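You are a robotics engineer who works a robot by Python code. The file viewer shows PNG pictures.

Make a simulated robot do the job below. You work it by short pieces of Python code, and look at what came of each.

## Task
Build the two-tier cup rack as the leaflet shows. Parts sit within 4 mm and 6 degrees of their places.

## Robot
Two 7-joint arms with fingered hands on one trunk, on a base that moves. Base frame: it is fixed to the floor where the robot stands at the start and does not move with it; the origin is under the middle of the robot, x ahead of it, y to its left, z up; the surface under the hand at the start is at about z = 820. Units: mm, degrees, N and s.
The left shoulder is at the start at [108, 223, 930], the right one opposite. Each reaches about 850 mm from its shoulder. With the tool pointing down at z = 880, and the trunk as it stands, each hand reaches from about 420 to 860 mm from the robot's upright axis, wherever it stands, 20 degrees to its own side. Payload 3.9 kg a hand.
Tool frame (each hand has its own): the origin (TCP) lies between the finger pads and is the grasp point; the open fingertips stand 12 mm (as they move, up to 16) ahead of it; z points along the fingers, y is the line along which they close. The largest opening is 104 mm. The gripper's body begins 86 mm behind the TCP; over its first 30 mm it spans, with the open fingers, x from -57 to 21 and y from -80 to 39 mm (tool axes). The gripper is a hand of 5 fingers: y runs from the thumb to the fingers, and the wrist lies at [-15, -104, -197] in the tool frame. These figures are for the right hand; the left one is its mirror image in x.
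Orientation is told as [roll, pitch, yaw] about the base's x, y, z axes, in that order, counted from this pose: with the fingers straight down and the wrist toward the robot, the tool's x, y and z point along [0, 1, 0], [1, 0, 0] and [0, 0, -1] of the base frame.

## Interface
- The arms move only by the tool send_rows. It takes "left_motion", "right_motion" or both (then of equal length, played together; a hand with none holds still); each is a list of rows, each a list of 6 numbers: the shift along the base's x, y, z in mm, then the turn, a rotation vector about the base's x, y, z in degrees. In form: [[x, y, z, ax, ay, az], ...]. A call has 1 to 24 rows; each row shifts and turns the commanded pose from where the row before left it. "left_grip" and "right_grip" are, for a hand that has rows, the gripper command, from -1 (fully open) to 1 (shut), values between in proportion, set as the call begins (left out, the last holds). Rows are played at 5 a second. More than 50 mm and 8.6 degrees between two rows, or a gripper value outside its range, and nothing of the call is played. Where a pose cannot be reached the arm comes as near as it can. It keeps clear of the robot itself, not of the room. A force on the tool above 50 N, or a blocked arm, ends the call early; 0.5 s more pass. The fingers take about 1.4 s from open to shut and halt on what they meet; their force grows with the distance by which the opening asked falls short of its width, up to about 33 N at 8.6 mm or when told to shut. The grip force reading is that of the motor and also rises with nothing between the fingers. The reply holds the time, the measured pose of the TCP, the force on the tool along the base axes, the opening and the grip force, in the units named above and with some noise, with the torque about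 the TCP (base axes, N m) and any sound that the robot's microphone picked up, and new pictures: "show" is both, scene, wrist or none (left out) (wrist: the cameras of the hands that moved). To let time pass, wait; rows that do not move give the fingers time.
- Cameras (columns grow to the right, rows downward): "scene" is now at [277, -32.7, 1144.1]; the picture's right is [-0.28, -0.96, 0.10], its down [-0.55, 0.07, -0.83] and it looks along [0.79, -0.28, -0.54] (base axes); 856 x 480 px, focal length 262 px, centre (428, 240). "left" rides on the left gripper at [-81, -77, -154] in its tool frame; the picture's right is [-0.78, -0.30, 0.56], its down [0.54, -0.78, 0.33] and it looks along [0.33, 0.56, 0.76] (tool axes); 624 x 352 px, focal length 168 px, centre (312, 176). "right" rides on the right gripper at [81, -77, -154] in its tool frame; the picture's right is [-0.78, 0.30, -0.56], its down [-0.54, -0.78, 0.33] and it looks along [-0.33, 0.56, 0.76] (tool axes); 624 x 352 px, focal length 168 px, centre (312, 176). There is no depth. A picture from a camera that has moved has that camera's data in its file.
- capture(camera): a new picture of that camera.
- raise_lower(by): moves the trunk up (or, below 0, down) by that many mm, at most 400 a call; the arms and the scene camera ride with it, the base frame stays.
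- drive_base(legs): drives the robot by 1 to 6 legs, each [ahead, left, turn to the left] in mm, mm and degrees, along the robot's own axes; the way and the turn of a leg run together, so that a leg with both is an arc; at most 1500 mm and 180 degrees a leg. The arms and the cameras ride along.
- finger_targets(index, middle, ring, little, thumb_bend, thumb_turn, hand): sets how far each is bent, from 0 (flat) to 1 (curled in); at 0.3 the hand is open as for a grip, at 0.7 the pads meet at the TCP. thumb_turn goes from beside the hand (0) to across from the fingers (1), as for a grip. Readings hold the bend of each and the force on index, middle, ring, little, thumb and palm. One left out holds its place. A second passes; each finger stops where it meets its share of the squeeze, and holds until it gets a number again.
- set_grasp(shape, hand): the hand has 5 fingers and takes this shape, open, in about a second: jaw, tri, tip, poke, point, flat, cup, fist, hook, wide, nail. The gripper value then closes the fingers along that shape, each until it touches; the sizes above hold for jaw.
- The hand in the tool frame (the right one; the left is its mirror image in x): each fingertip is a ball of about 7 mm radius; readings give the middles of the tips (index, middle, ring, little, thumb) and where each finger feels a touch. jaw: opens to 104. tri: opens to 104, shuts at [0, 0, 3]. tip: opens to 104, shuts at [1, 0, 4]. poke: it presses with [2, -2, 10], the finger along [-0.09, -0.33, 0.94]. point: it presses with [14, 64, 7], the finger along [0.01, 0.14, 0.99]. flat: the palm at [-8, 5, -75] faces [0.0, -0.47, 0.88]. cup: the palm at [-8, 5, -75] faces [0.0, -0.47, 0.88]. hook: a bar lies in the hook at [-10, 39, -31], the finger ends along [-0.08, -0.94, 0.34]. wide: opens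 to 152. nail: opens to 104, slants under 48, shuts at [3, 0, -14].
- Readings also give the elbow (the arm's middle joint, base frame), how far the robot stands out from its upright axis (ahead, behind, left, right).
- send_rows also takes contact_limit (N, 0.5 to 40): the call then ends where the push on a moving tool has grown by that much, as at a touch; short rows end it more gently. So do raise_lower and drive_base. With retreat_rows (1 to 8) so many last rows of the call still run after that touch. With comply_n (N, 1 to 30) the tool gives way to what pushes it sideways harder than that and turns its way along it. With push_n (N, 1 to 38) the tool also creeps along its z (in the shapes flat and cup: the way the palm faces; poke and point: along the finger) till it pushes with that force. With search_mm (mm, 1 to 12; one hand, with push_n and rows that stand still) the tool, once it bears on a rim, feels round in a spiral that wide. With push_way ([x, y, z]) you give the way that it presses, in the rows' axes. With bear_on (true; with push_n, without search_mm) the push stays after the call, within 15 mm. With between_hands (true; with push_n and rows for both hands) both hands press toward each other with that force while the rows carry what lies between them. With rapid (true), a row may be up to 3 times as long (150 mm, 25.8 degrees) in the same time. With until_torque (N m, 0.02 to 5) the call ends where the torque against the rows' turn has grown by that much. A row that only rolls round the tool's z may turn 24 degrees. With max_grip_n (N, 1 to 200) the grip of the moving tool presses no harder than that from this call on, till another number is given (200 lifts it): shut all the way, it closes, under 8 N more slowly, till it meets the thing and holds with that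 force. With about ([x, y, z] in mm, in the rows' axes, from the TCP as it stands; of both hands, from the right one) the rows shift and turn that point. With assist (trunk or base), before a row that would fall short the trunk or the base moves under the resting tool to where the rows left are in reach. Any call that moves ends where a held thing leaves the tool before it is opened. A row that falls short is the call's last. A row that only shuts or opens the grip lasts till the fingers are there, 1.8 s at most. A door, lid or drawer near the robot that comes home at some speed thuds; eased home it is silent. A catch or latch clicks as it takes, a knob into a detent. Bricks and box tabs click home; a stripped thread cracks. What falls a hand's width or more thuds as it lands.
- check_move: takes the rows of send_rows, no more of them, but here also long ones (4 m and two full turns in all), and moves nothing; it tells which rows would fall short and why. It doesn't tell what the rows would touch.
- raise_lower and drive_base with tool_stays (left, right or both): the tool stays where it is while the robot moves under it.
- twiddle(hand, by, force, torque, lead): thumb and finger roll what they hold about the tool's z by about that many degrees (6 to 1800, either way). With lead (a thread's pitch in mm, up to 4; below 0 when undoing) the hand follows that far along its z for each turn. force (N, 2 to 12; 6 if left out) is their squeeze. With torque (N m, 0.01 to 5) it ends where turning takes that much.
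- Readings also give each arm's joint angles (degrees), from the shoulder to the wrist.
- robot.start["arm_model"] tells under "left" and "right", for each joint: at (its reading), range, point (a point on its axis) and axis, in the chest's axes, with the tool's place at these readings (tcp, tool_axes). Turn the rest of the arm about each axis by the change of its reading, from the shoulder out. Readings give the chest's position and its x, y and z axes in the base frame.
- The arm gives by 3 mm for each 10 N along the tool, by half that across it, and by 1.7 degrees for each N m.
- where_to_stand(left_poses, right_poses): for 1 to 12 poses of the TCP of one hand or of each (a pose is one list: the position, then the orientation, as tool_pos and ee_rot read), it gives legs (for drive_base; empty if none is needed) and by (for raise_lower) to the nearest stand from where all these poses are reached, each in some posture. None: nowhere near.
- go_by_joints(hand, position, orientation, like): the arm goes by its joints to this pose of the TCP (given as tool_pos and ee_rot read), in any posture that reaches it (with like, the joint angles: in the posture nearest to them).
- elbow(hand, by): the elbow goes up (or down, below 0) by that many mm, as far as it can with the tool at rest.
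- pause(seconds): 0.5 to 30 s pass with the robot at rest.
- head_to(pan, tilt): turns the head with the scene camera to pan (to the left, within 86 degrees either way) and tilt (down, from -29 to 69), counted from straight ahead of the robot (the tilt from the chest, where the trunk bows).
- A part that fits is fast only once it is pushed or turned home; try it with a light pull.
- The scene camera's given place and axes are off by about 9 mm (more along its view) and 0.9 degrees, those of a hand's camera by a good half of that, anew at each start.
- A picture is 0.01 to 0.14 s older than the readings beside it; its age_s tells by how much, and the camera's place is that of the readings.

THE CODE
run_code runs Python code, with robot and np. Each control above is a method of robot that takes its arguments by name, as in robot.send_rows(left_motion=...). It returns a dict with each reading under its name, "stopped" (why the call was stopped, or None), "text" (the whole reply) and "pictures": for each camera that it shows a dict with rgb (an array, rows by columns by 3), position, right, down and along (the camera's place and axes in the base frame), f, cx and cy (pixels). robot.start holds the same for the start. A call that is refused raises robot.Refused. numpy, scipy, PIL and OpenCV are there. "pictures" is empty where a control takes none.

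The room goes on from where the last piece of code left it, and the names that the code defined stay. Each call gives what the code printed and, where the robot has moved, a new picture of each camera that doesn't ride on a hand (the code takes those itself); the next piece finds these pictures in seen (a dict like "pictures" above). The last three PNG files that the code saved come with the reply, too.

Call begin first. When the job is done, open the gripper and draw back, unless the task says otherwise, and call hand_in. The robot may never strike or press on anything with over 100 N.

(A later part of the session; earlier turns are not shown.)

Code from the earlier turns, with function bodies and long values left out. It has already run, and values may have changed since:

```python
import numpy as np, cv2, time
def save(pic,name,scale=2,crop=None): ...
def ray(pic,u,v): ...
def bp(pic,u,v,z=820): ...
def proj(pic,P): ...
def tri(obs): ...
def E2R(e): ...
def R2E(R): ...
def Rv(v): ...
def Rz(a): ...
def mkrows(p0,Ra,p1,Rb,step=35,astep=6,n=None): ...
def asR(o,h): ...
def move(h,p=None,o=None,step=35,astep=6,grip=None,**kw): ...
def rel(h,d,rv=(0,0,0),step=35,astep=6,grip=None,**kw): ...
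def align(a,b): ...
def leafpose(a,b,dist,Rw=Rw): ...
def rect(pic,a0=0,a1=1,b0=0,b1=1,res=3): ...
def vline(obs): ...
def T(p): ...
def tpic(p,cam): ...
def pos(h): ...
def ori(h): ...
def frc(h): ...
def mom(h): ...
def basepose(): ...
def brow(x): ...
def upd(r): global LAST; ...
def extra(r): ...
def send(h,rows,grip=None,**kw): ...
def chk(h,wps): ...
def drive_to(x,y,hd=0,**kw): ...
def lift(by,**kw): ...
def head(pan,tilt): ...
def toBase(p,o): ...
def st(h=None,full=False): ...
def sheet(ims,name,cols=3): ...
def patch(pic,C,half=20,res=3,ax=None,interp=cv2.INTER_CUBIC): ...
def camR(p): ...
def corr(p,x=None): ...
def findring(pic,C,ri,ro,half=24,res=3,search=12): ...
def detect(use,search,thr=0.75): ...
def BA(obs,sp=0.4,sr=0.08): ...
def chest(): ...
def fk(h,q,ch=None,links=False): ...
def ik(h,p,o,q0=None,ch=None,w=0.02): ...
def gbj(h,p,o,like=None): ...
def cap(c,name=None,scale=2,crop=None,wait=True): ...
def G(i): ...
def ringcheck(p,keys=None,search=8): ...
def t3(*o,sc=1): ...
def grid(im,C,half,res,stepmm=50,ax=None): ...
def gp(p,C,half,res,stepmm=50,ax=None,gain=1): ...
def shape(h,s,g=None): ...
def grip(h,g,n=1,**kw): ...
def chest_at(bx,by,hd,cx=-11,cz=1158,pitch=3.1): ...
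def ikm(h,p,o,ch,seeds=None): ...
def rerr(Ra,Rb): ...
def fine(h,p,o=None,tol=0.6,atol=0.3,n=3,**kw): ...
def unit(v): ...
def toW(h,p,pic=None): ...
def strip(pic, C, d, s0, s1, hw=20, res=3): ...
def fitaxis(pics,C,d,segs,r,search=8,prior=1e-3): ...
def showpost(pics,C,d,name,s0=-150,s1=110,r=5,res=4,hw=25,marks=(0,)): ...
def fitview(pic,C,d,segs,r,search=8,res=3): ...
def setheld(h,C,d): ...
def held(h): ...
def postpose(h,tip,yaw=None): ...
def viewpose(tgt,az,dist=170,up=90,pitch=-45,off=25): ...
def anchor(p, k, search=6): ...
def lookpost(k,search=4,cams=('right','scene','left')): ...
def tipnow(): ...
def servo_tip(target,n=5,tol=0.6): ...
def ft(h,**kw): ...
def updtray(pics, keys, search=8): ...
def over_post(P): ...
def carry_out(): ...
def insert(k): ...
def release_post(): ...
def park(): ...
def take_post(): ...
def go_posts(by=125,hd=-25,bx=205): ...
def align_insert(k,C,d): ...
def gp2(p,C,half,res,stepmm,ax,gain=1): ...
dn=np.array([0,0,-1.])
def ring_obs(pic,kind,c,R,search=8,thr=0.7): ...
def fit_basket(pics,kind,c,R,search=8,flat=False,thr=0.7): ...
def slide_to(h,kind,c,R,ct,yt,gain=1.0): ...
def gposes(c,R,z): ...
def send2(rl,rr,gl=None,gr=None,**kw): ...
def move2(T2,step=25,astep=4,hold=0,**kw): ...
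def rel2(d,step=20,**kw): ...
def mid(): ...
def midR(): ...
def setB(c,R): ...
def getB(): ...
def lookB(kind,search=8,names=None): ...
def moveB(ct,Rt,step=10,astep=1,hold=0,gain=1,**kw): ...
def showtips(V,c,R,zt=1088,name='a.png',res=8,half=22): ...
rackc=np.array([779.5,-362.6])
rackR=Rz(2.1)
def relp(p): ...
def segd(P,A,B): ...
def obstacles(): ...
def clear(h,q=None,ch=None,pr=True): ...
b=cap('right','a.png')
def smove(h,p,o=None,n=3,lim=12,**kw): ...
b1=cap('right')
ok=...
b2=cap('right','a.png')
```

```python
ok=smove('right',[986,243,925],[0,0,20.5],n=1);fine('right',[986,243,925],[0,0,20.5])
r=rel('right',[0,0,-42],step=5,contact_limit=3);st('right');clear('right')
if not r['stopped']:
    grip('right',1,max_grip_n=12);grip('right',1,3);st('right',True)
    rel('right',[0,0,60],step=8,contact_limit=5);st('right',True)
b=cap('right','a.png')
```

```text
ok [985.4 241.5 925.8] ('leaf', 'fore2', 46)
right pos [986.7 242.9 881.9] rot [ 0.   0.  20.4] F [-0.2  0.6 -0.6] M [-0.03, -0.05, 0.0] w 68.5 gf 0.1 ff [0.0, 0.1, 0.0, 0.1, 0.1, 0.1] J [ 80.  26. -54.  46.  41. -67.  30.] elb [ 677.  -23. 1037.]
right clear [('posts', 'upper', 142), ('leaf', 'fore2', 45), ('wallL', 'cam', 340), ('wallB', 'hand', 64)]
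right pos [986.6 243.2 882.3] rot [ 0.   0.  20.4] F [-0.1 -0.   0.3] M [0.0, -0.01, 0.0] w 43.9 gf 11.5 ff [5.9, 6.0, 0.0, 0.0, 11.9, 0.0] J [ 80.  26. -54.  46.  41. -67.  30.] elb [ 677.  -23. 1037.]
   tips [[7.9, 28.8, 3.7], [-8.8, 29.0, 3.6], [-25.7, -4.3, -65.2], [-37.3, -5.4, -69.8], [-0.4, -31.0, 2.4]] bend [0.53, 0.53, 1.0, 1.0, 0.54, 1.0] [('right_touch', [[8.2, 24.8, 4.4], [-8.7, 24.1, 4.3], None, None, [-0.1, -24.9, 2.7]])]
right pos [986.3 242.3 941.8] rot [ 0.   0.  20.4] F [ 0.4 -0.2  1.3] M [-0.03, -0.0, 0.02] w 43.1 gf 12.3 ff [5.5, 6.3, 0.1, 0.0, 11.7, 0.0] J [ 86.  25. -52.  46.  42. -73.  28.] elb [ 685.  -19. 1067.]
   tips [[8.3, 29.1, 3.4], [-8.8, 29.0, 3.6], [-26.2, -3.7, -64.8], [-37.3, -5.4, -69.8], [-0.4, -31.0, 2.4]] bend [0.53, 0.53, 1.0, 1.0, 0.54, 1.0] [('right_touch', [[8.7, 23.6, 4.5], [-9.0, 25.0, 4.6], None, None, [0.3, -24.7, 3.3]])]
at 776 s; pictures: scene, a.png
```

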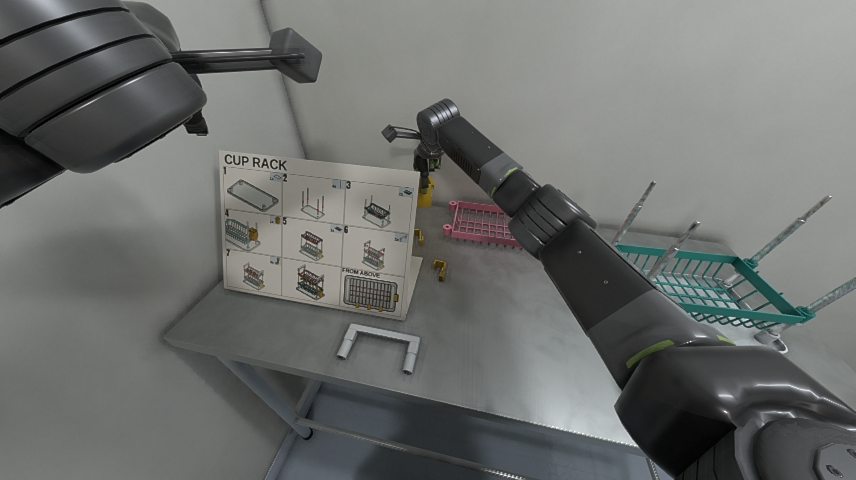

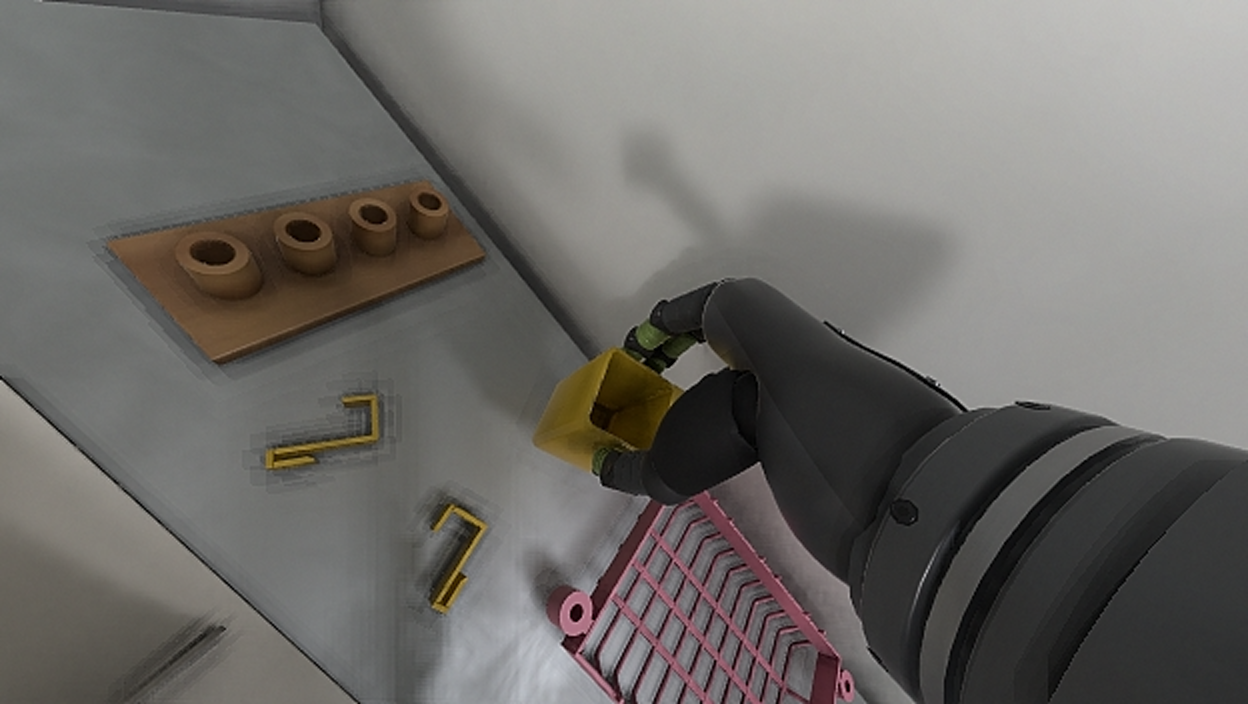

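```python
ok=smove('right',[930,170,1180],[0,0,25],n=4,step=20);st('right')
lift(135,tool_stays='both');clear('right');clear('left')
ok=smove('right',[830,100,1200],[0,0,35],n=2,step=20);st()
r=upd(robot.drive_base(legs=[[0,0,float(-basepose()[2])]]));extra(r);st();clear('right')
drive_to(120,-400,0);st();clear('right');clear('left')
head(0,40)
```

```text
ok [ 930.1  169.1 1181.4] ('wallB', 'hand', 123)
right pos [ 930.1  169.1 1181.4] rot [-0.3 -0.3 25.2] F [-0.7 -0.5 -1.8] M [0.01, -0.03, 0.03] w 43.1 gf 12.2 ff [5.6, 6.4, 0.0, 0.0, 11.8, 0.0] J [107.  32. -49.  54.  50. -99.  19.] elb [ 686.  -55. 1178.]
chest [ 185.4   58.3 1245.1] [-361.0, 31.0] None
right clear [('posts', 'fore', 134), ('leaf', 'hand', 204), ('wallL', 'cam', 421), ('wallB', 'hand', 122)]
left clear [('posts', 'cam', 515), ('leaf', 'hand', 270), ('wallL', 'fore', 63), ('wallB', 'hand', 511)]
ok [ 829.4   99.  1200. ] ('posts', 'fore', 81)
left pos [ 600.   432.2 1219.6] rot [  0.  -44.7  45.4] F [ 1.1 -0.1  0.5] M [-0.02, -0.01, 0.03] w 26.3 gf 0.1 ff [0.0, 0.1, 0.0, 0.0, 0.1, 0.0] J [  85.   24.  -77.  119.    7. -106.   80.] elb [ 268.  538. 1222.]
right pos [ 829.4   99.  1200. ] rot [ 0.4 -0.1 34.8] F [0.5 0.3 0.3] M [0.04, -0.01, 0.0] w 43.1 gf 12.0 ff [5.6, 5.8, 0.0, 0.0, 11.3, 0.0] J [ 78.  54. -44.  96.  64. -96.  29.] elb [ 657. -199. 1220.]
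left pos [ 735.   134.6 1219.3] rot [  0.1 -44.7   9.6] F [-0.3  0.1 -0.1] M [0.01, 0.03, -0.01] w 26.3 gf 0.0 ff [0.1, 0.0, 0.0, 0.1, 0.1, 0.0] J [  85.   24.  -77.  119.    7. -106.   80.] elb [ 526.  412. 1228.]
right pos [ 727.6 -268.2 1200.7] rot [ 0.5  0.  -0.9] F [-0.3 -0.  -0.3] M [0.05, -0.02, 0.0] w 43.0 gf 12.3 ff [5.4, 5.6, 0.0, 0.1, 11.0, 0.0] J [ 78.  54. -44.  96.  64. -96.  29.] elb [ 411. -410. 1218.]
right clear [('posts', 'hand', 173), ('leaf', 'cam', 465), ('wallL', 'upper', 747), ('wallB', 'hand', 332)]
base [ 123.4 -400.9   -0.4]
left pos [ 650.7 -333.6 1218.7] rot [ -0.  -44.7   9.9] F [ 0.   0.2 -1. ] M [0.01, -0.05, -0.03] w 26.3 gf 0.1 ff [0.0, 0.1, 0.1, 0.0, 0.1, 0.0] J [  85.   24.  -77.  119.    7. -106.   80.] elb [ 442.  -56. 1221.]
right pos [ 647.6 -736.6 1200.6] rot [ 0.2  0.  -0.5] F [ 0.2 -0.  -0.6] M [-0.02, -0.02, -0.02] w 43.0 gf 12.0 ff [5.5, 5.7, 0.1, 0.1, 11.2, 0.1] J [ 78.  54. -44.  96.  64. -96.  29.] elb [ 335. -877. 1219.]
right clear [('posts', 'hand', 290), ('leaf', 'cam', 897), ('wallL', 'upper', 1218), ('wallB', 'hand', 412)]
left clear [('posts', 'hand', 217), ('leaf', 'fore', 384), ('wallL', 'fore', 655), ('wallB', 'hand', 473)]
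at 794 s; pictures: scene
```

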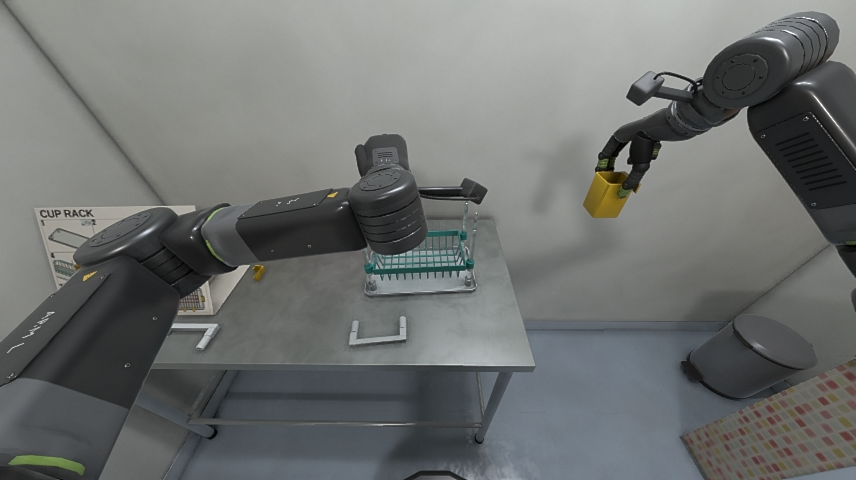

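```python
move('left',[620,-120,1200],[0,-25,-10]);st('left')
ok=smove('right',[600,-560,1120],[0,0,50],n=3,step=25)
ok=ok and smove('right',[595,-500,920],[0,0,92],n=3,step=25)
r=rel('right',[0,0,-45],step=3,contact_limit=3);st('right',True)
```

```text
left pos [ 618.7 -119.9 1198.9] rot [ -0.2 -25.   -9.8] F [ 0.1 -0.2  0.7] M [-0.02, 0.03, 0.01] w 26.3 gf 0.1 ff [0.0, 0.1, 0.0, 0.0, 0.1, 0.1] J [ 78.  73. -59. 123.  57. -60.  45.] elb [ 244.  134. 1239.]
ok [ 597.4 -557.8 1119.8] ('posts', 'hand', 148)
ok [ 593.8 -499.1  920.5] ('posts', 'hand', 73)
  >> stopped in row 15 (right hand): the force on the tool changed by as much as was asked; the commanded pose now lies on the row's line, as far along as the tool got
STOP stopped in row 15 (right hand): the force on the tool changed by as much as was asked; the commanded pose now lies on the row's line, as far along as the tool got
right pos [ 595.2 -498.3  882.4] rot [ 0.  -0.2 91.9] F [0.2 0.4 1.3] M [-0.03, 0.02, 0.01] w 42.9 gf 12.3 ff [6.0, 5.9, 0.1, 0.1, 12.0, 0.0] J [ 50.  31. -55.  80.  86. -73. -58.] elb [ 367. -776. 1070.]
   tips [[9.1, 29.4, 3.5], [-8.8, 29.0, 3.6], [-26.2, -3.7, -64.8], [-37.3, -5.4, -69.8], [0.0, -30.9, 2.3]] bend [0.53, 0.53, 1.0, 1.0, 0.53, 1.0] [('right_touch', [[8.2, 23.3, 4.1], [-9.4, 23.7, 4.7], None, None, [0.0, -26.7, 2.6]])]
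at 807 s; pictures: scene
```

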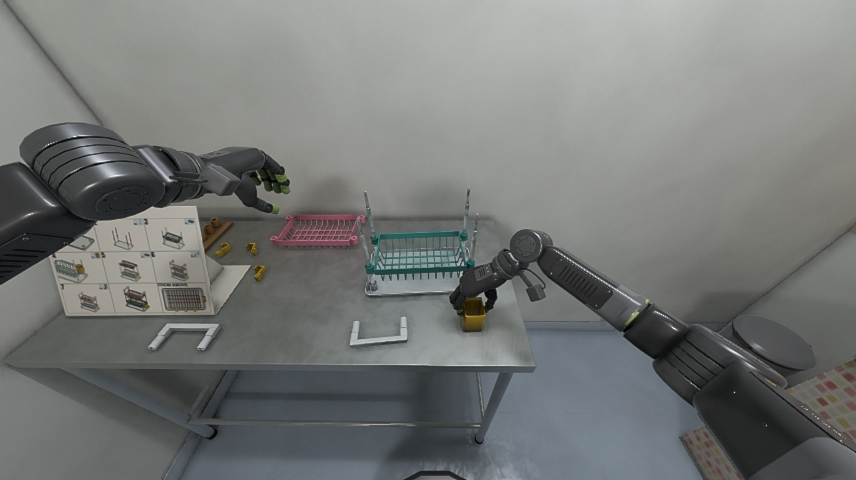

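```python
grip('right',-0.5);rel('right',[0,0,70],step=10,contact_limit=4)
vp=viewpose([615,-498,890],90,150,70,-45);print(vp[0])
ok=smove('right',[640,-540,1000],[0,-20,75],n=2)
b=cap('right','a.png');s=cap('scene',wait=False)
ok=smove('right',[600,-560,990],[0,-5,10],n=3)
b2=cap('right','b.png')
sheet([gp(x,[600,-498,896],45,6,10) for x in(b,b2,s)]+[gp(x,[600,yy,880],45,6,10,(np.array([1.,0,0]),dn)) for x,yy in((b,-522),(b2,-474))],'c.png',3)
```

```text
[ 757.4 -534.2  905.6]
ok [ 640.4 -540.8  998.9] ('posts', 'hand', 69)
ok [ 599.4 -559.3  990. ] ('posts', 'hand', 114)
at 819 s; pictures: scene, a.png, b.png, c.png
```

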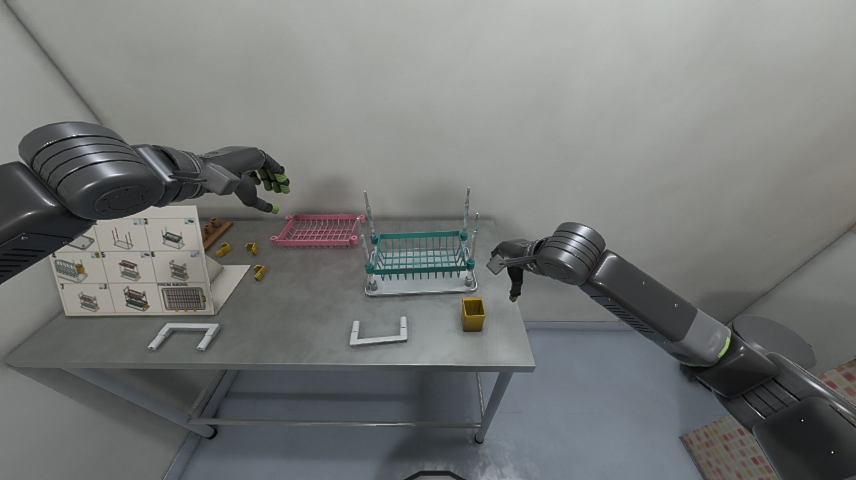

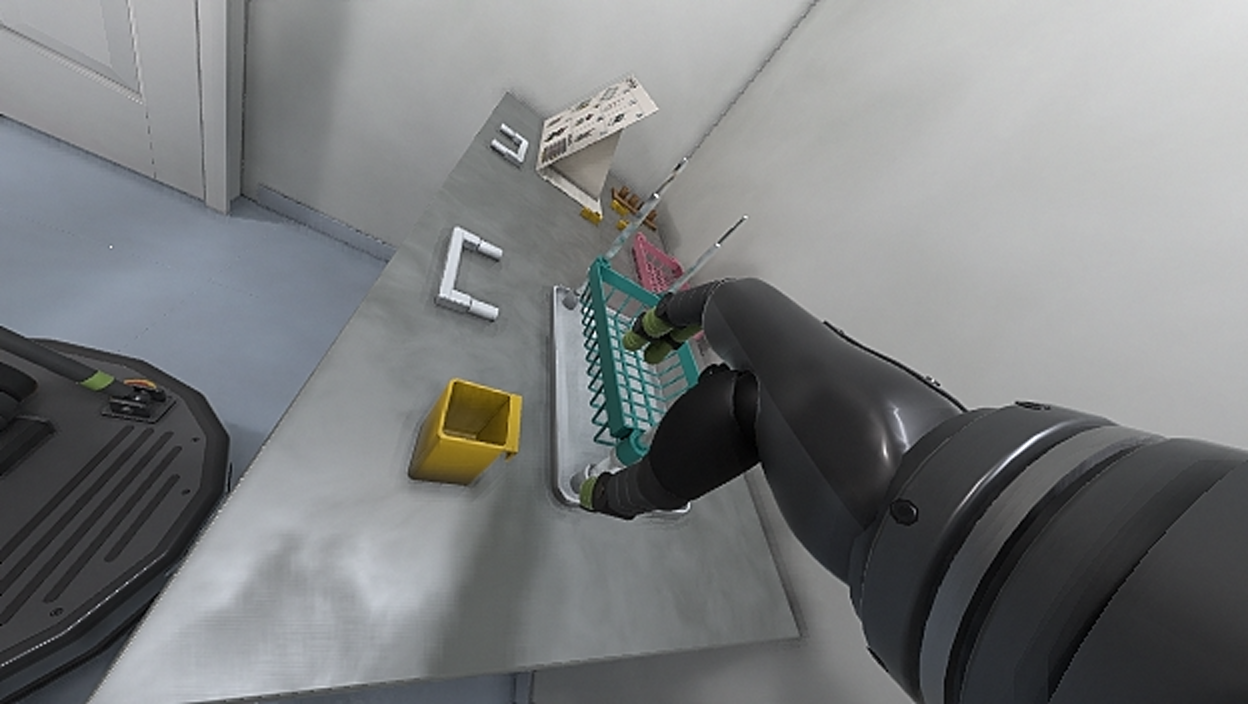

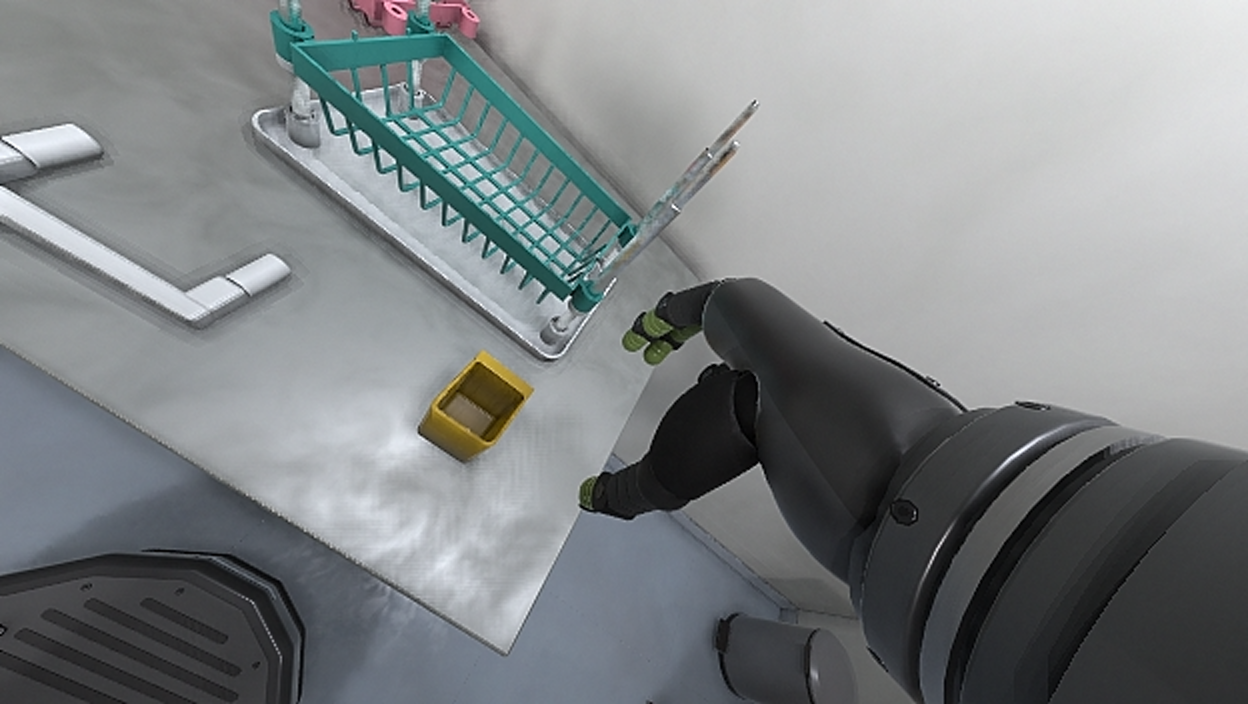

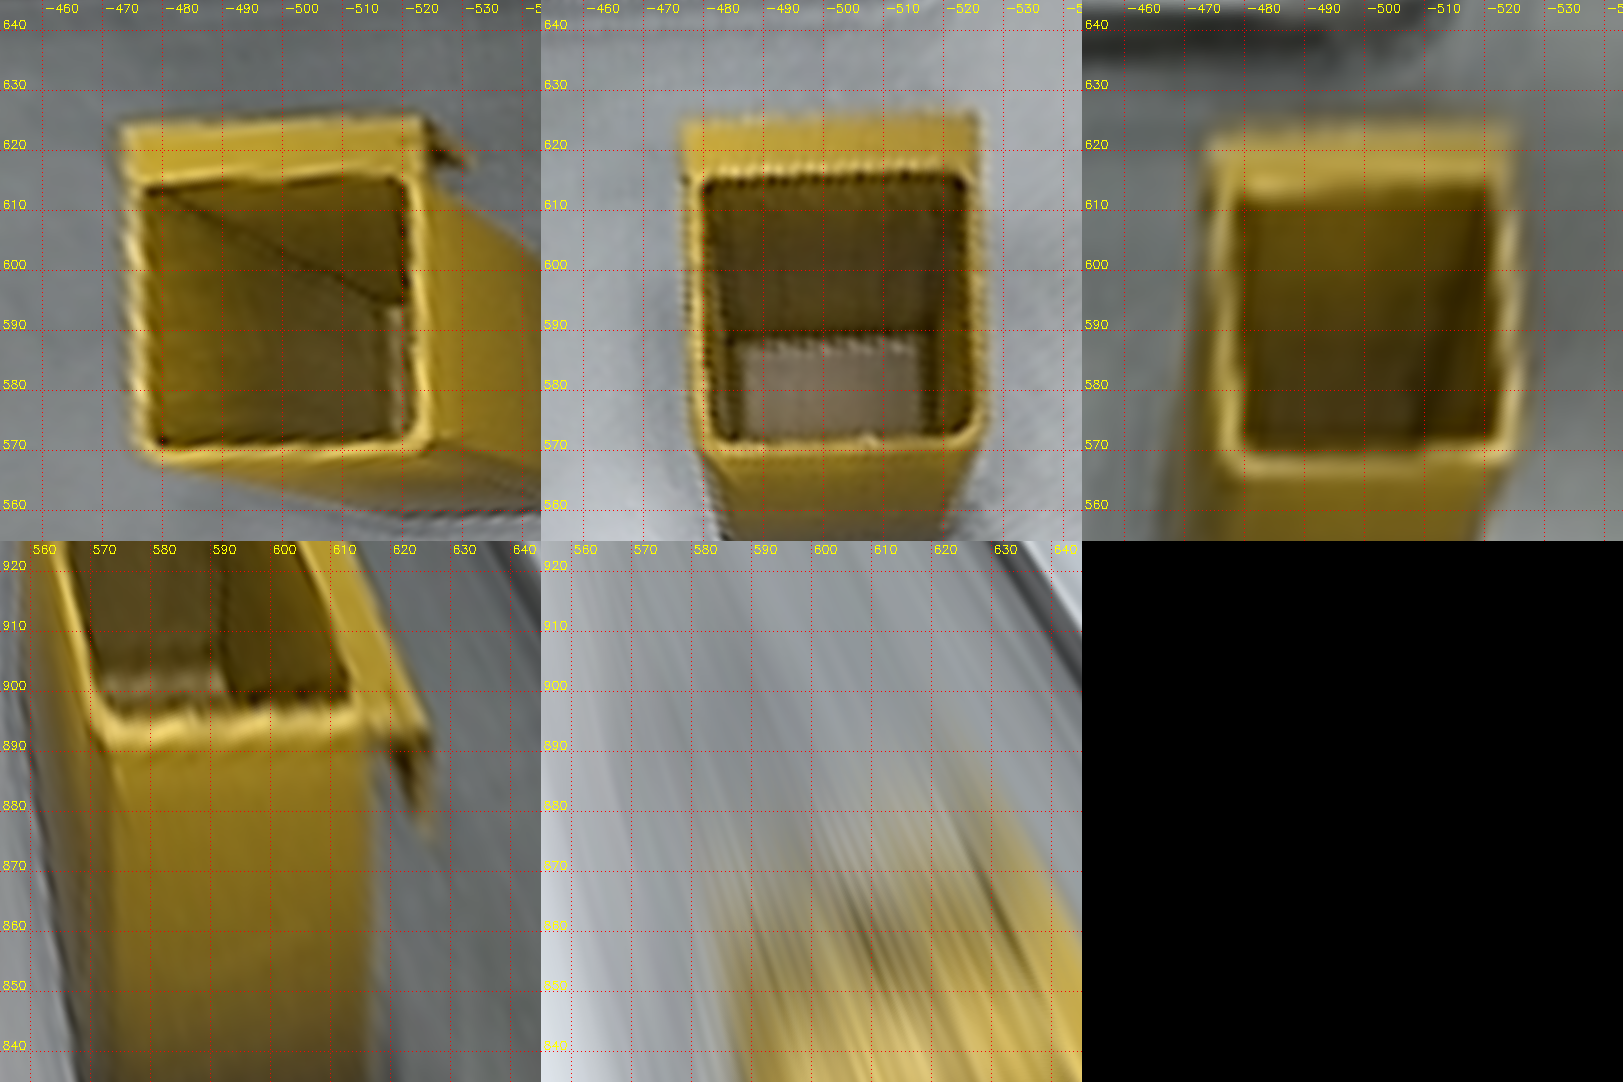

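```python
gpt=np.array([596.7,-500,891])+Rz(2)@[0,10,0]
ok=smove('right',gpt+[0,0,35],[0,0,2],n=2,step=20);fine('right',gpt+[0,0,35],[0,0,2])
r=rel('right',[0,0,-35],step=5,contact_limit=3);st('right')
grip('right',1,max_grip_n=14);grip('right',1,3);st('right',True)
CU={}
def setcup(c,R): CU['c']=ori('right').T@(c-pos('right'));CU['R']=ori('right').T@R
def getcup(): return pos('right')+ori('right')@CU['c'],ori('right')@CU['R']
# cup frame: origin at top, middle of lip's outer edge; x toward the lip
setcup(np.array([625.5,-499,896]),Rz(2))
rel('right',[0,0,60],step=8);st('right',True)
b=cap('right','a.png')
```

```text
ok [ 598.1 -490.5  925.5] ('posts', 'hand', 95)
right pos [ 597.6 -489.6  891.4] rot [0.1 0.  1.8] F [-0.1 -0.1  0. ] M [-0.02, -0.02, 0.02] w 80.4 gf 0.1 ff [0.1, 0.0, 0.1, 0.0, 0.1, 0.0] J [ 40.  27. -56. 107.  18. -84.  56.] elb [ 331. -758. 1025.]
right pos [ 597.4 -489.6  891.5] rot [0.  0.1 1.8] F [0.2 0.8 0.1] M [0.01, 0.01, 0.03] w 50.1 gf 13.9 ff [6.4, 7.4, 0.0, 0.0, 13.9, 0.0] J [ 40.  27. -56. 107.  18. -84.  56.] elb [ 331. -758. 1025.]
   tips [[7.5, 29.7, 4.1], [-9.3, 29.9, 4.3], [-24.6, -7.2, -62.8], [-35.6, -7.8, -68.4], [0.1, -35.6, 2.6]] bend [0.52, 0.52, 1.0, 1.0, 0.49, 1.0] [('right_touch', [[7.7, 27.1, 3.7], [-9.5, 25.5, 3.8], None, None, [0.0, -31.5, 2.6]])]
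right pos [ 598.3 -491.   953. ] rot [0.1 0.  1.8] F [1.1 0.5 0.4] M [0.03, -0.02, 0.02] w 50.1 gf 13.7 ff [6.7, 7.1, 0.0, 0.0, 13.8, 0.0] J [ 45.  27. -52. 111.  23. -93.  54.] elb [ 353. -756. 1040.]
   tips [[7.5, 29.7, 4.1], [-9.3, 29.9, 4.3], [-25.5, -4.4, -67.1], [-37.4, -5.4, -71.4], [1.3, -35.8, 3.0]] bend [0.52, 0.52, 1.0, 1.0, 0.49, 1.0] [('right_touch', [[7.7, 26.0, 4.0], [-9.1, 24.3, 4.1], None, None, [0.7, -30.6, 2.3]])]
at 831 s; pictures: scene, a.png
```

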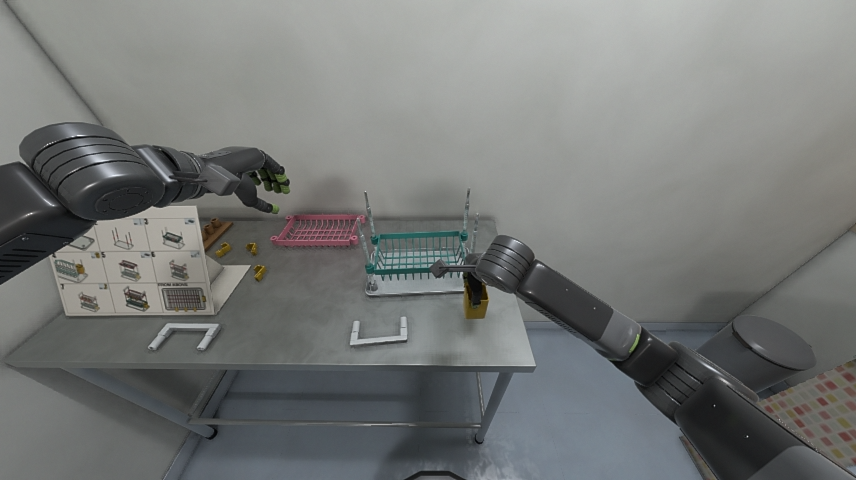

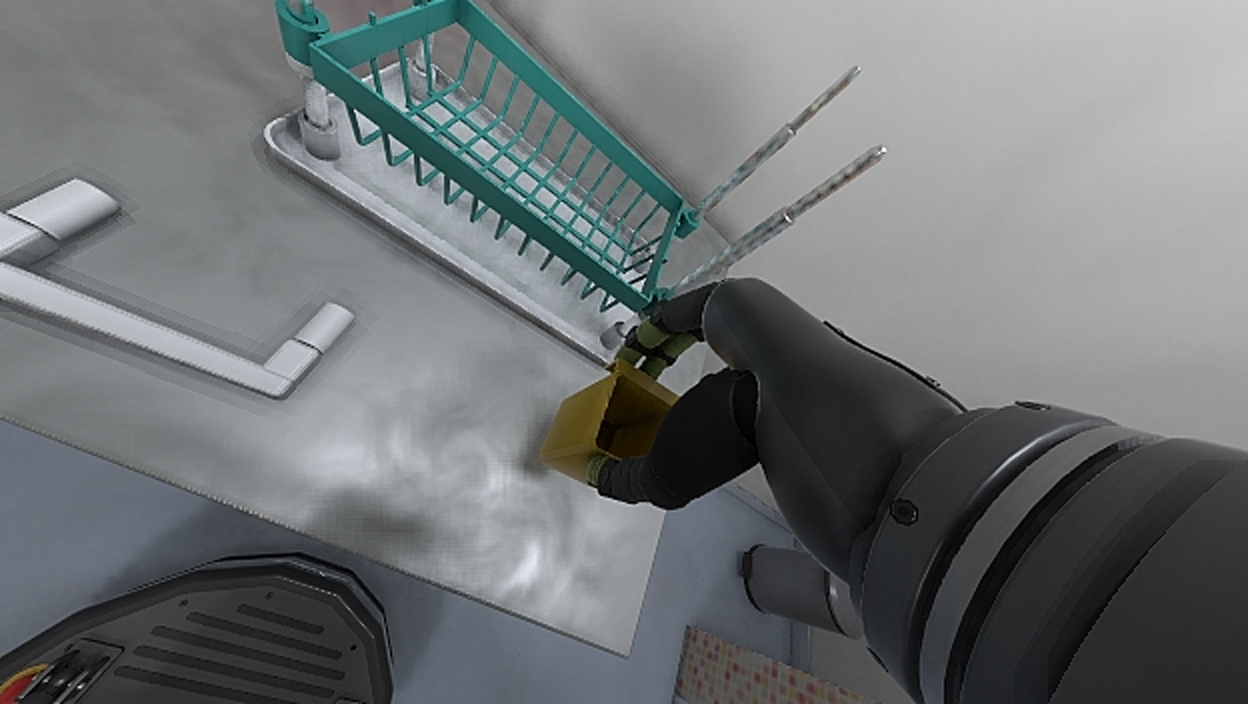

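```python
ok=smove('right',[600,-640,1010],[0,0,92],n=4,step=20)
drive_to(190,-420,0);st();clear('right');clear('left')
def rk(p): return np.r_[rackc,0]+rackR@np.asarray(p,float)
def cuppose(c,Rc):
    Rt=Rc@CU['R'].T;return c-Rt@CU['c'],Rt
Rc=rackR@Rz(90)
ok=smove('right',*cuppose(rk([0,-240,985]),Rc),n=2,step=20)
ok=smove('right',*cuppose(rk([0,-130,965]),Rc),n=3,lim=0,step=10,contact_limit=3)
ok=smove('left',[640,-300,1100],[0,-35,-15],n=2)
ok=smove('left',[735,-365,1010],[0,-40,-15],n=2);st()
a=cap('left','a.png');b=cap('right','b.png',wait=False)
```

```text
ok [ 600.6 -639.  1010.8] ('posts', 'hand', 136)
base [ 188.5 -417.     0.5]
left pos [ 684.1 -133.8 1199.6] rot [ -0.3 -25.1  -9.4] F [ 0.6 -0.3  0.5] M [0.01, -0.02, -0.02] w 26.3 gf 0.0 ff [0.1, 0.0, 0.0, 0.1, 0.0, 0.0] J [ 80.  74. -61. 123.  57. -60.  45.] elb [ 306.  116. 1239.]
right pos [ 669.5 -655.1 1010.3] rot [ 0.1  0.2 92.2] F [-0.2 -0.6 -0.8] M [0.01, -0.02, -0.03] w 49.0 gf 14.1 ff [7.0, 7.1, 0.0, 0.1, 13.9, 0.1] J [ 57.  45. -43.  82.  97. -91. -63.] elb [ 413. -859. 1131.]
right clear [('posts', 'hand', 120), ('leaf', 'hand', 831), ('wallL', 'upper', 1236), ('wallB', 'fore2', 352)]
left clear [('posts', 'hand', 193), ('leaf', 'hand', 357), ('wallL', 'fore', 481), ('wallB', 'hand', 411)]
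ok [ 778.8 -630.4  982. ] ('posts', 'hand', 103)
ok [ 774.7 -520.7  959.6] ('posts', 'hand', 22)
ok [ 636.9 -299.7 1102.7] ('posts', 'hand', 122)
ok [ 737.3 -365.5 1008.3] ('posts', 'hand', 74)
left pos [ 737.3 -365.5 1008.3] rot [  0.3 -40.  -15. ] F [-0.3  0.1  0.2] M [-0.02, -0.03, -0.01] w 26.3 gf 0.1 ff [0.1, 0.1, 0.0, 0.1, 0.0, 0.1] J [ 54.  36. -76. 112. -13. -59.  78.] elb [ 428.  -17. 1089.]
right pos [ 774.9 -521.1  959.3] rot [ 0.   0.3 91.9] F [-0.   0.4 -0.6] M [-0.03, -0.03, -0.01] w 49.2 gf 13.4 ff [6.7, 7.2, 0.1, 0.1, 13.9, 0.0] J [ 68.  16. -51.  47.  87. -84. -71.] elb [ 502. -715. 1137.]
at 854 s; pictures: scene, a.png, b.png
```

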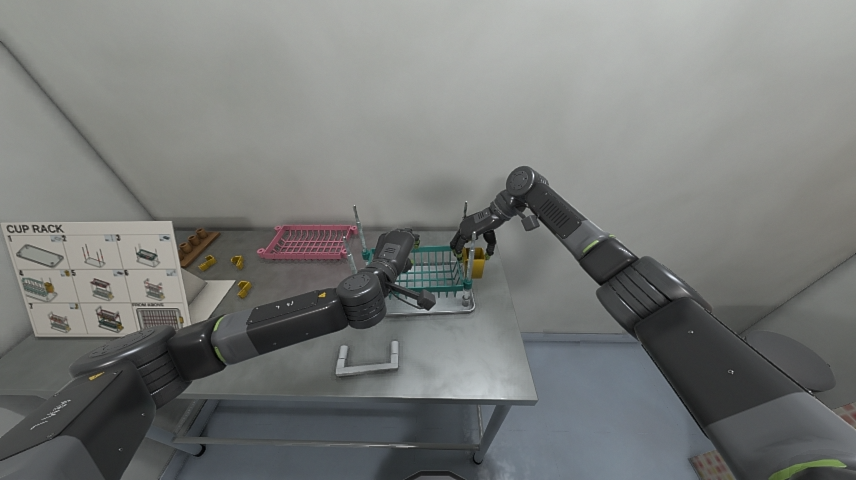

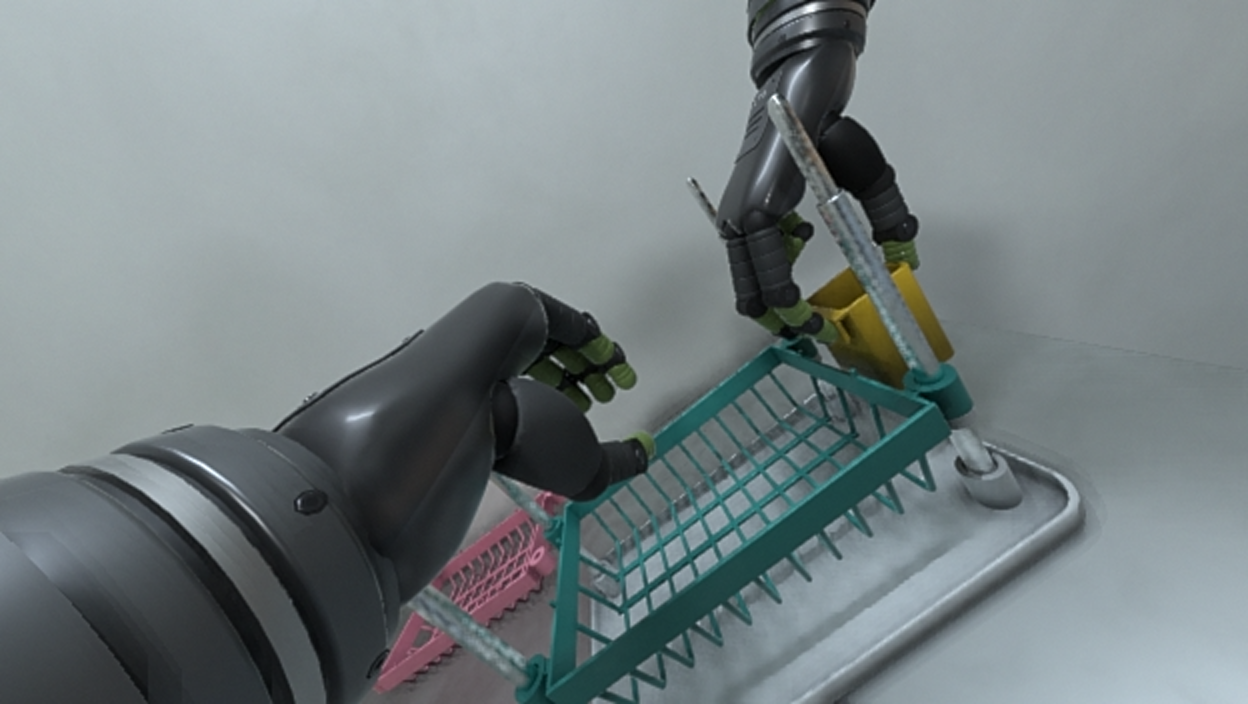

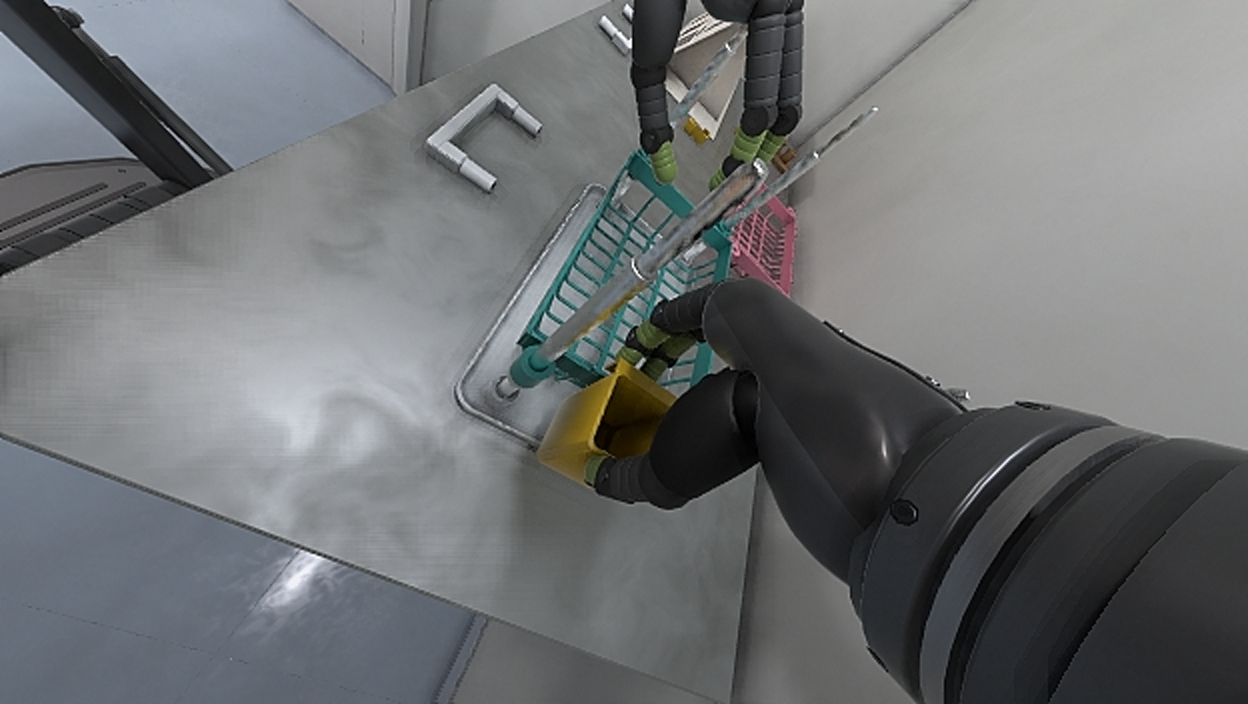

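```python
def box(x0,x1,y0,y1,z0,z1):
    E=[]
    for y in(y0,y1):
        for z in(z0,z1): E.append(([x0,y,z],[x1,y,z]))
    for x in(x0,x1):
        for z in(z0,z1): E.append(([x,y0,z],[x,y1,z]))
        for y in(y0,y1): E.append(([x,y,z0],[x,y,z1]))
    return np.array(E,float)
def xf(E,c,R): return E@R.T+c
def vcam(p,P,half,res):
    P=np.asarray(P,float);d=P-p['position'];D=np.linalg.norm(d);d/=D
    e1=unit(np.cross(d,[0,0,1.]));e2=np.cross(d,e1);hx,hy=(half,half) if np.isscalar(half) else half
    im=patch(p,P,half,res,(e1,e2))
    return dict(rgb=im,position=p['position'],right=e1,down=e2,along=d,f=D*res,cx=hx*res+0.5,cy=hy*res+0.5,cam=p['cam'])
def overlay(v,models,gain=1.3):
    im=np.clip(v['rgb'].astype(np.float32)*gain,0,255).astype(np.uint8)
    for E,col in models:
        for A,B in E:
            n=max(2,int(np.linalg.norm(B-A)/1.2));uv=proj(v,np.linspace(A,B,n))-0.5
            for u,w in uv:
                if 0<=u<im.shape[1]-1 and 0<=w<im.shape[0]-1: im[int(round(w)),int(round(u))]=col;im[int(round(w)),min(int(round(u))+1,im.shape[1]-1)]=col
    return im
CUPM=np.r_[box(-57.5,-8.5,-25,25,-75,0),box(-2.5,0,-25,25,-17,0)]
GZ=920
def bandR(z=GZ): return np.r_[box(-78,78,-128,-125.3,z-20,z),box(26,29,-128,-125.3,z,z+5),box(-29,-26,-128,-125.3,z,z+5),box(-78,-75.3,-128,128,z-20,z)]
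def showcup(pics,name='c.png',half=(50,45),res=8):
    vs=[vcam(p,rk([-10,-135,925]),half,res) for p in pics]
    sheet([overlay(v,[(xf(CUPM,*getcup()),(255,0,0)),(xf(bandR(),rk([0,0,0]),rackR),(255,0,255))]) for v in vs],name,2);return vs
vs=showcup([a,b])
```

```text
at 854 s; pictures: c.png
```

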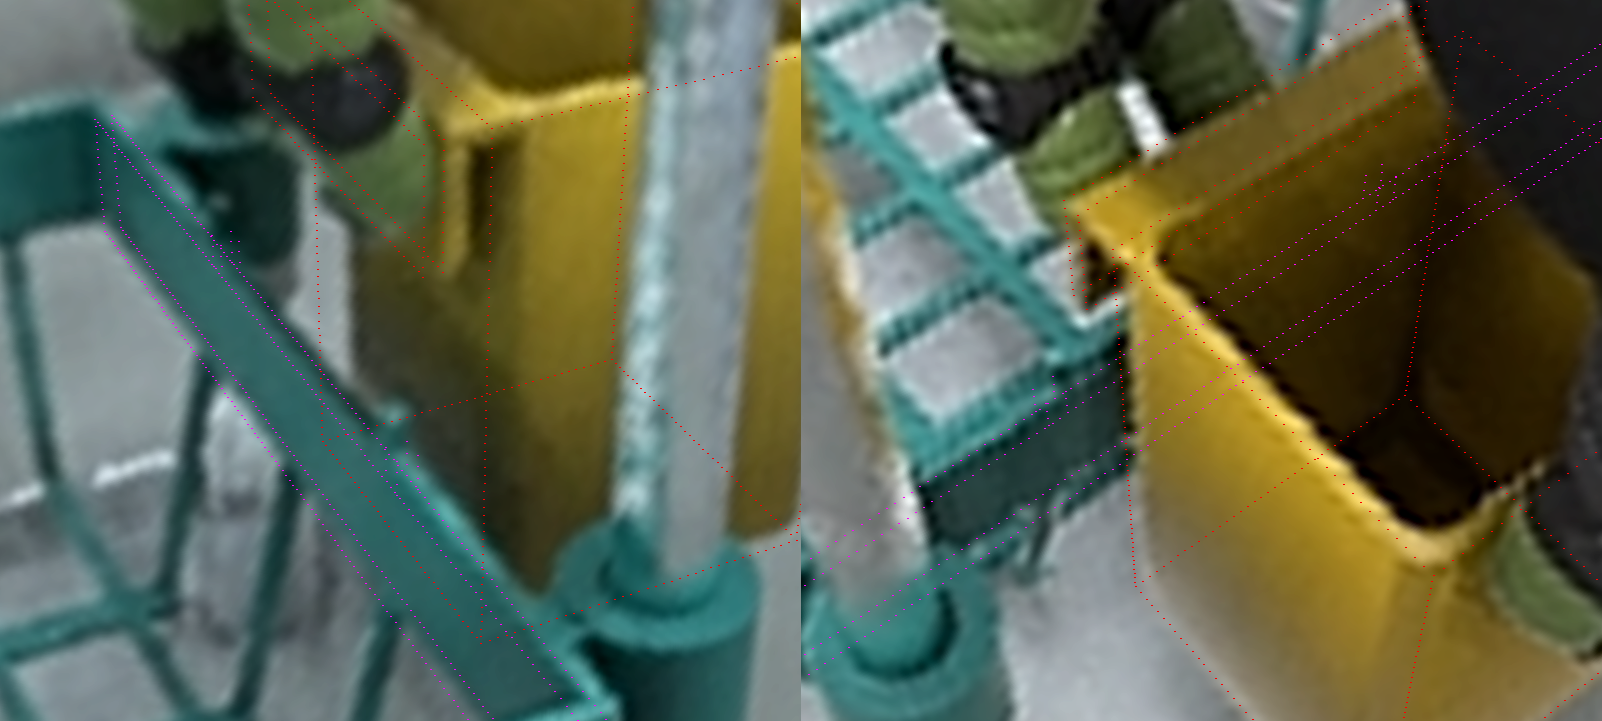

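```python
def overlay(v,models,gain=1.3):
    im=np.clip(v['rgb'].astype(np.float32)*gain,0,255).astype(np.uint8)
    for E,col in models:
        for A,B in E:
            n=max(2,int(np.linalg.norm(B-A)/1.5));uv=proj(v,np.linspace(A,B,n))-0.5
            for u,w in uv:
                if 0<=u<im.shape[1]-1 and 0<=w<im.shape[0]-1: im[int(w):int(w)+2,int(u):int(u)+2]=col
    return im
GZ=921.3
def bandR(z=GZ): return np.r_[box(-78,78,-128,-125.3,z-20,z),box(26,29,-128,-125.3,z,z+5),box(-29,-26,-128,-125.3,z,z+5),box(-78,-75.3,-128,128,z-20,z)]
p,Rt=cuppose(rk([0,-122,946]),Rc)
move('right',p,Rt,step=3,contact_limit=2.5);fine('right',p,Rt);st('right');print(rackR.T@(getcup()[0]-rk([0,0,0])))
move('left',[742,-395,1000],[0,-40,-15],step=15);clear('left')
a=cap('left');b=cap('right',wait=False);vs=showcup([a,b])
```

```text
right pos [ 774.  -513.2  940.6] rot [-0.3  0.  91.6] F [-0.4  1.9  0.1] M [0.04, 0.03, 0.0] w 48.6 gf 14.1 ff [7.9, 7.3, 0.0, 0.1, 13.1, 0.1] J [ 66.  15. -51.  45.  86. -82. -72.] elb [ 502. -707. 1131.]
[  -0.5 -122.7  945.2]
left clear [('posts', 'hand', 101), ('leaf', 'fore', 320), ('wallL', 'fore', 639), ('wallB', 'hand', 369)]
at 859 s; pictures: scene, c.png
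```

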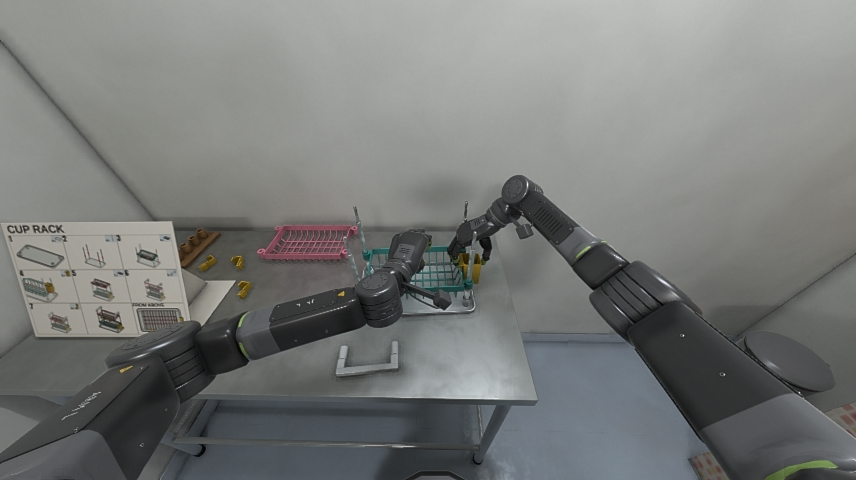

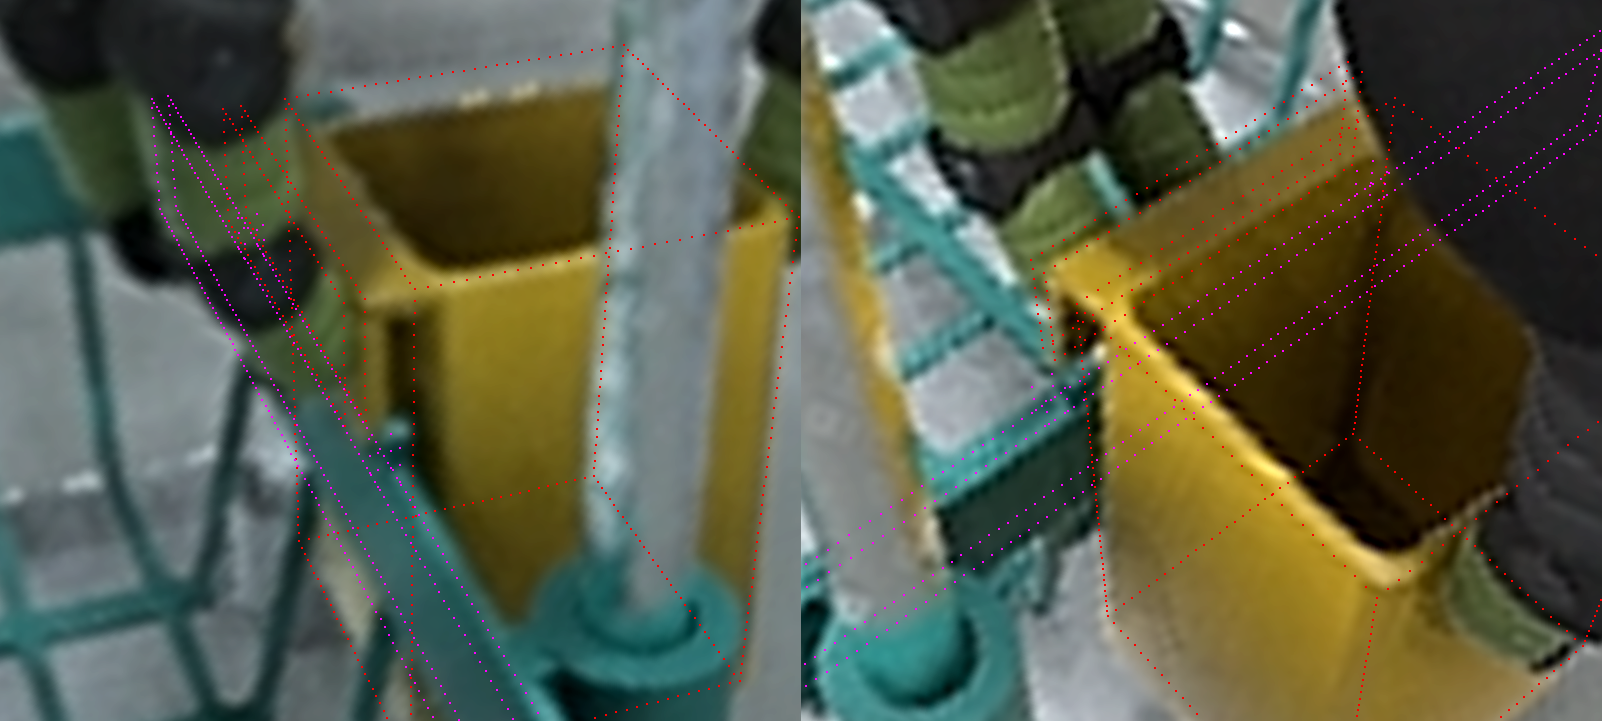

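```python
st('right'); st('left')
print(getcup())
```

```text
right pos [ 774.3 -513.3  940.8] rot [-0.3  0.  91.6] F [0.1 1.7 1.2] M [0.04, 0.01, -0.03] w 48.6 gf 13.9 ff [7.6, 7.3, 0.0, 0.1, 13.3, 0.1] J [ 66.  15. -51.  45.  86. -82. -73.] elb [ 500. -709. 1134.]
left pos [ 741.7 -394.4 1003.3] rot [  0.2 -40.  -15.3] F [ 0.5 -0.7  1.2] M [0.02, -0.02, 0.01] w 26.3 gf 0.0 ff [0.0, 0.1, 0.1, 0.1, 0.0, 0.1] J [ 54.  31. -77. 108. -14. -59.  78.] elb [ 441.  -39. 1082.]
(array([ 783.7, -485.3,  945.4]), array([[-0., -1., -0.],
       [ 1., -0., -0.],
       [ 0., -0.,  1.]]))
at 859 s; pictures: none, as the robot has not moved
```

```python
def inrack(p): return rackR.T@(np.asarray(p)-rk([0,0,0]))
print(inrack(getcup()[0]))
rel('right',rackR@np.array([0.3,2.6,-2.5]))
print(inrack(getcup()[0]))
a=cap('left');b=cap('right',wait=False)
showcup([a,b]);save(a,'l.png',2);save(b,'r.png',2)
```

```text
[  -0.3 -122.8  945.4]
[   1.5 -119.6  943.5]
at 861 s; pictures: scene, c.png, l.png, r.png
```

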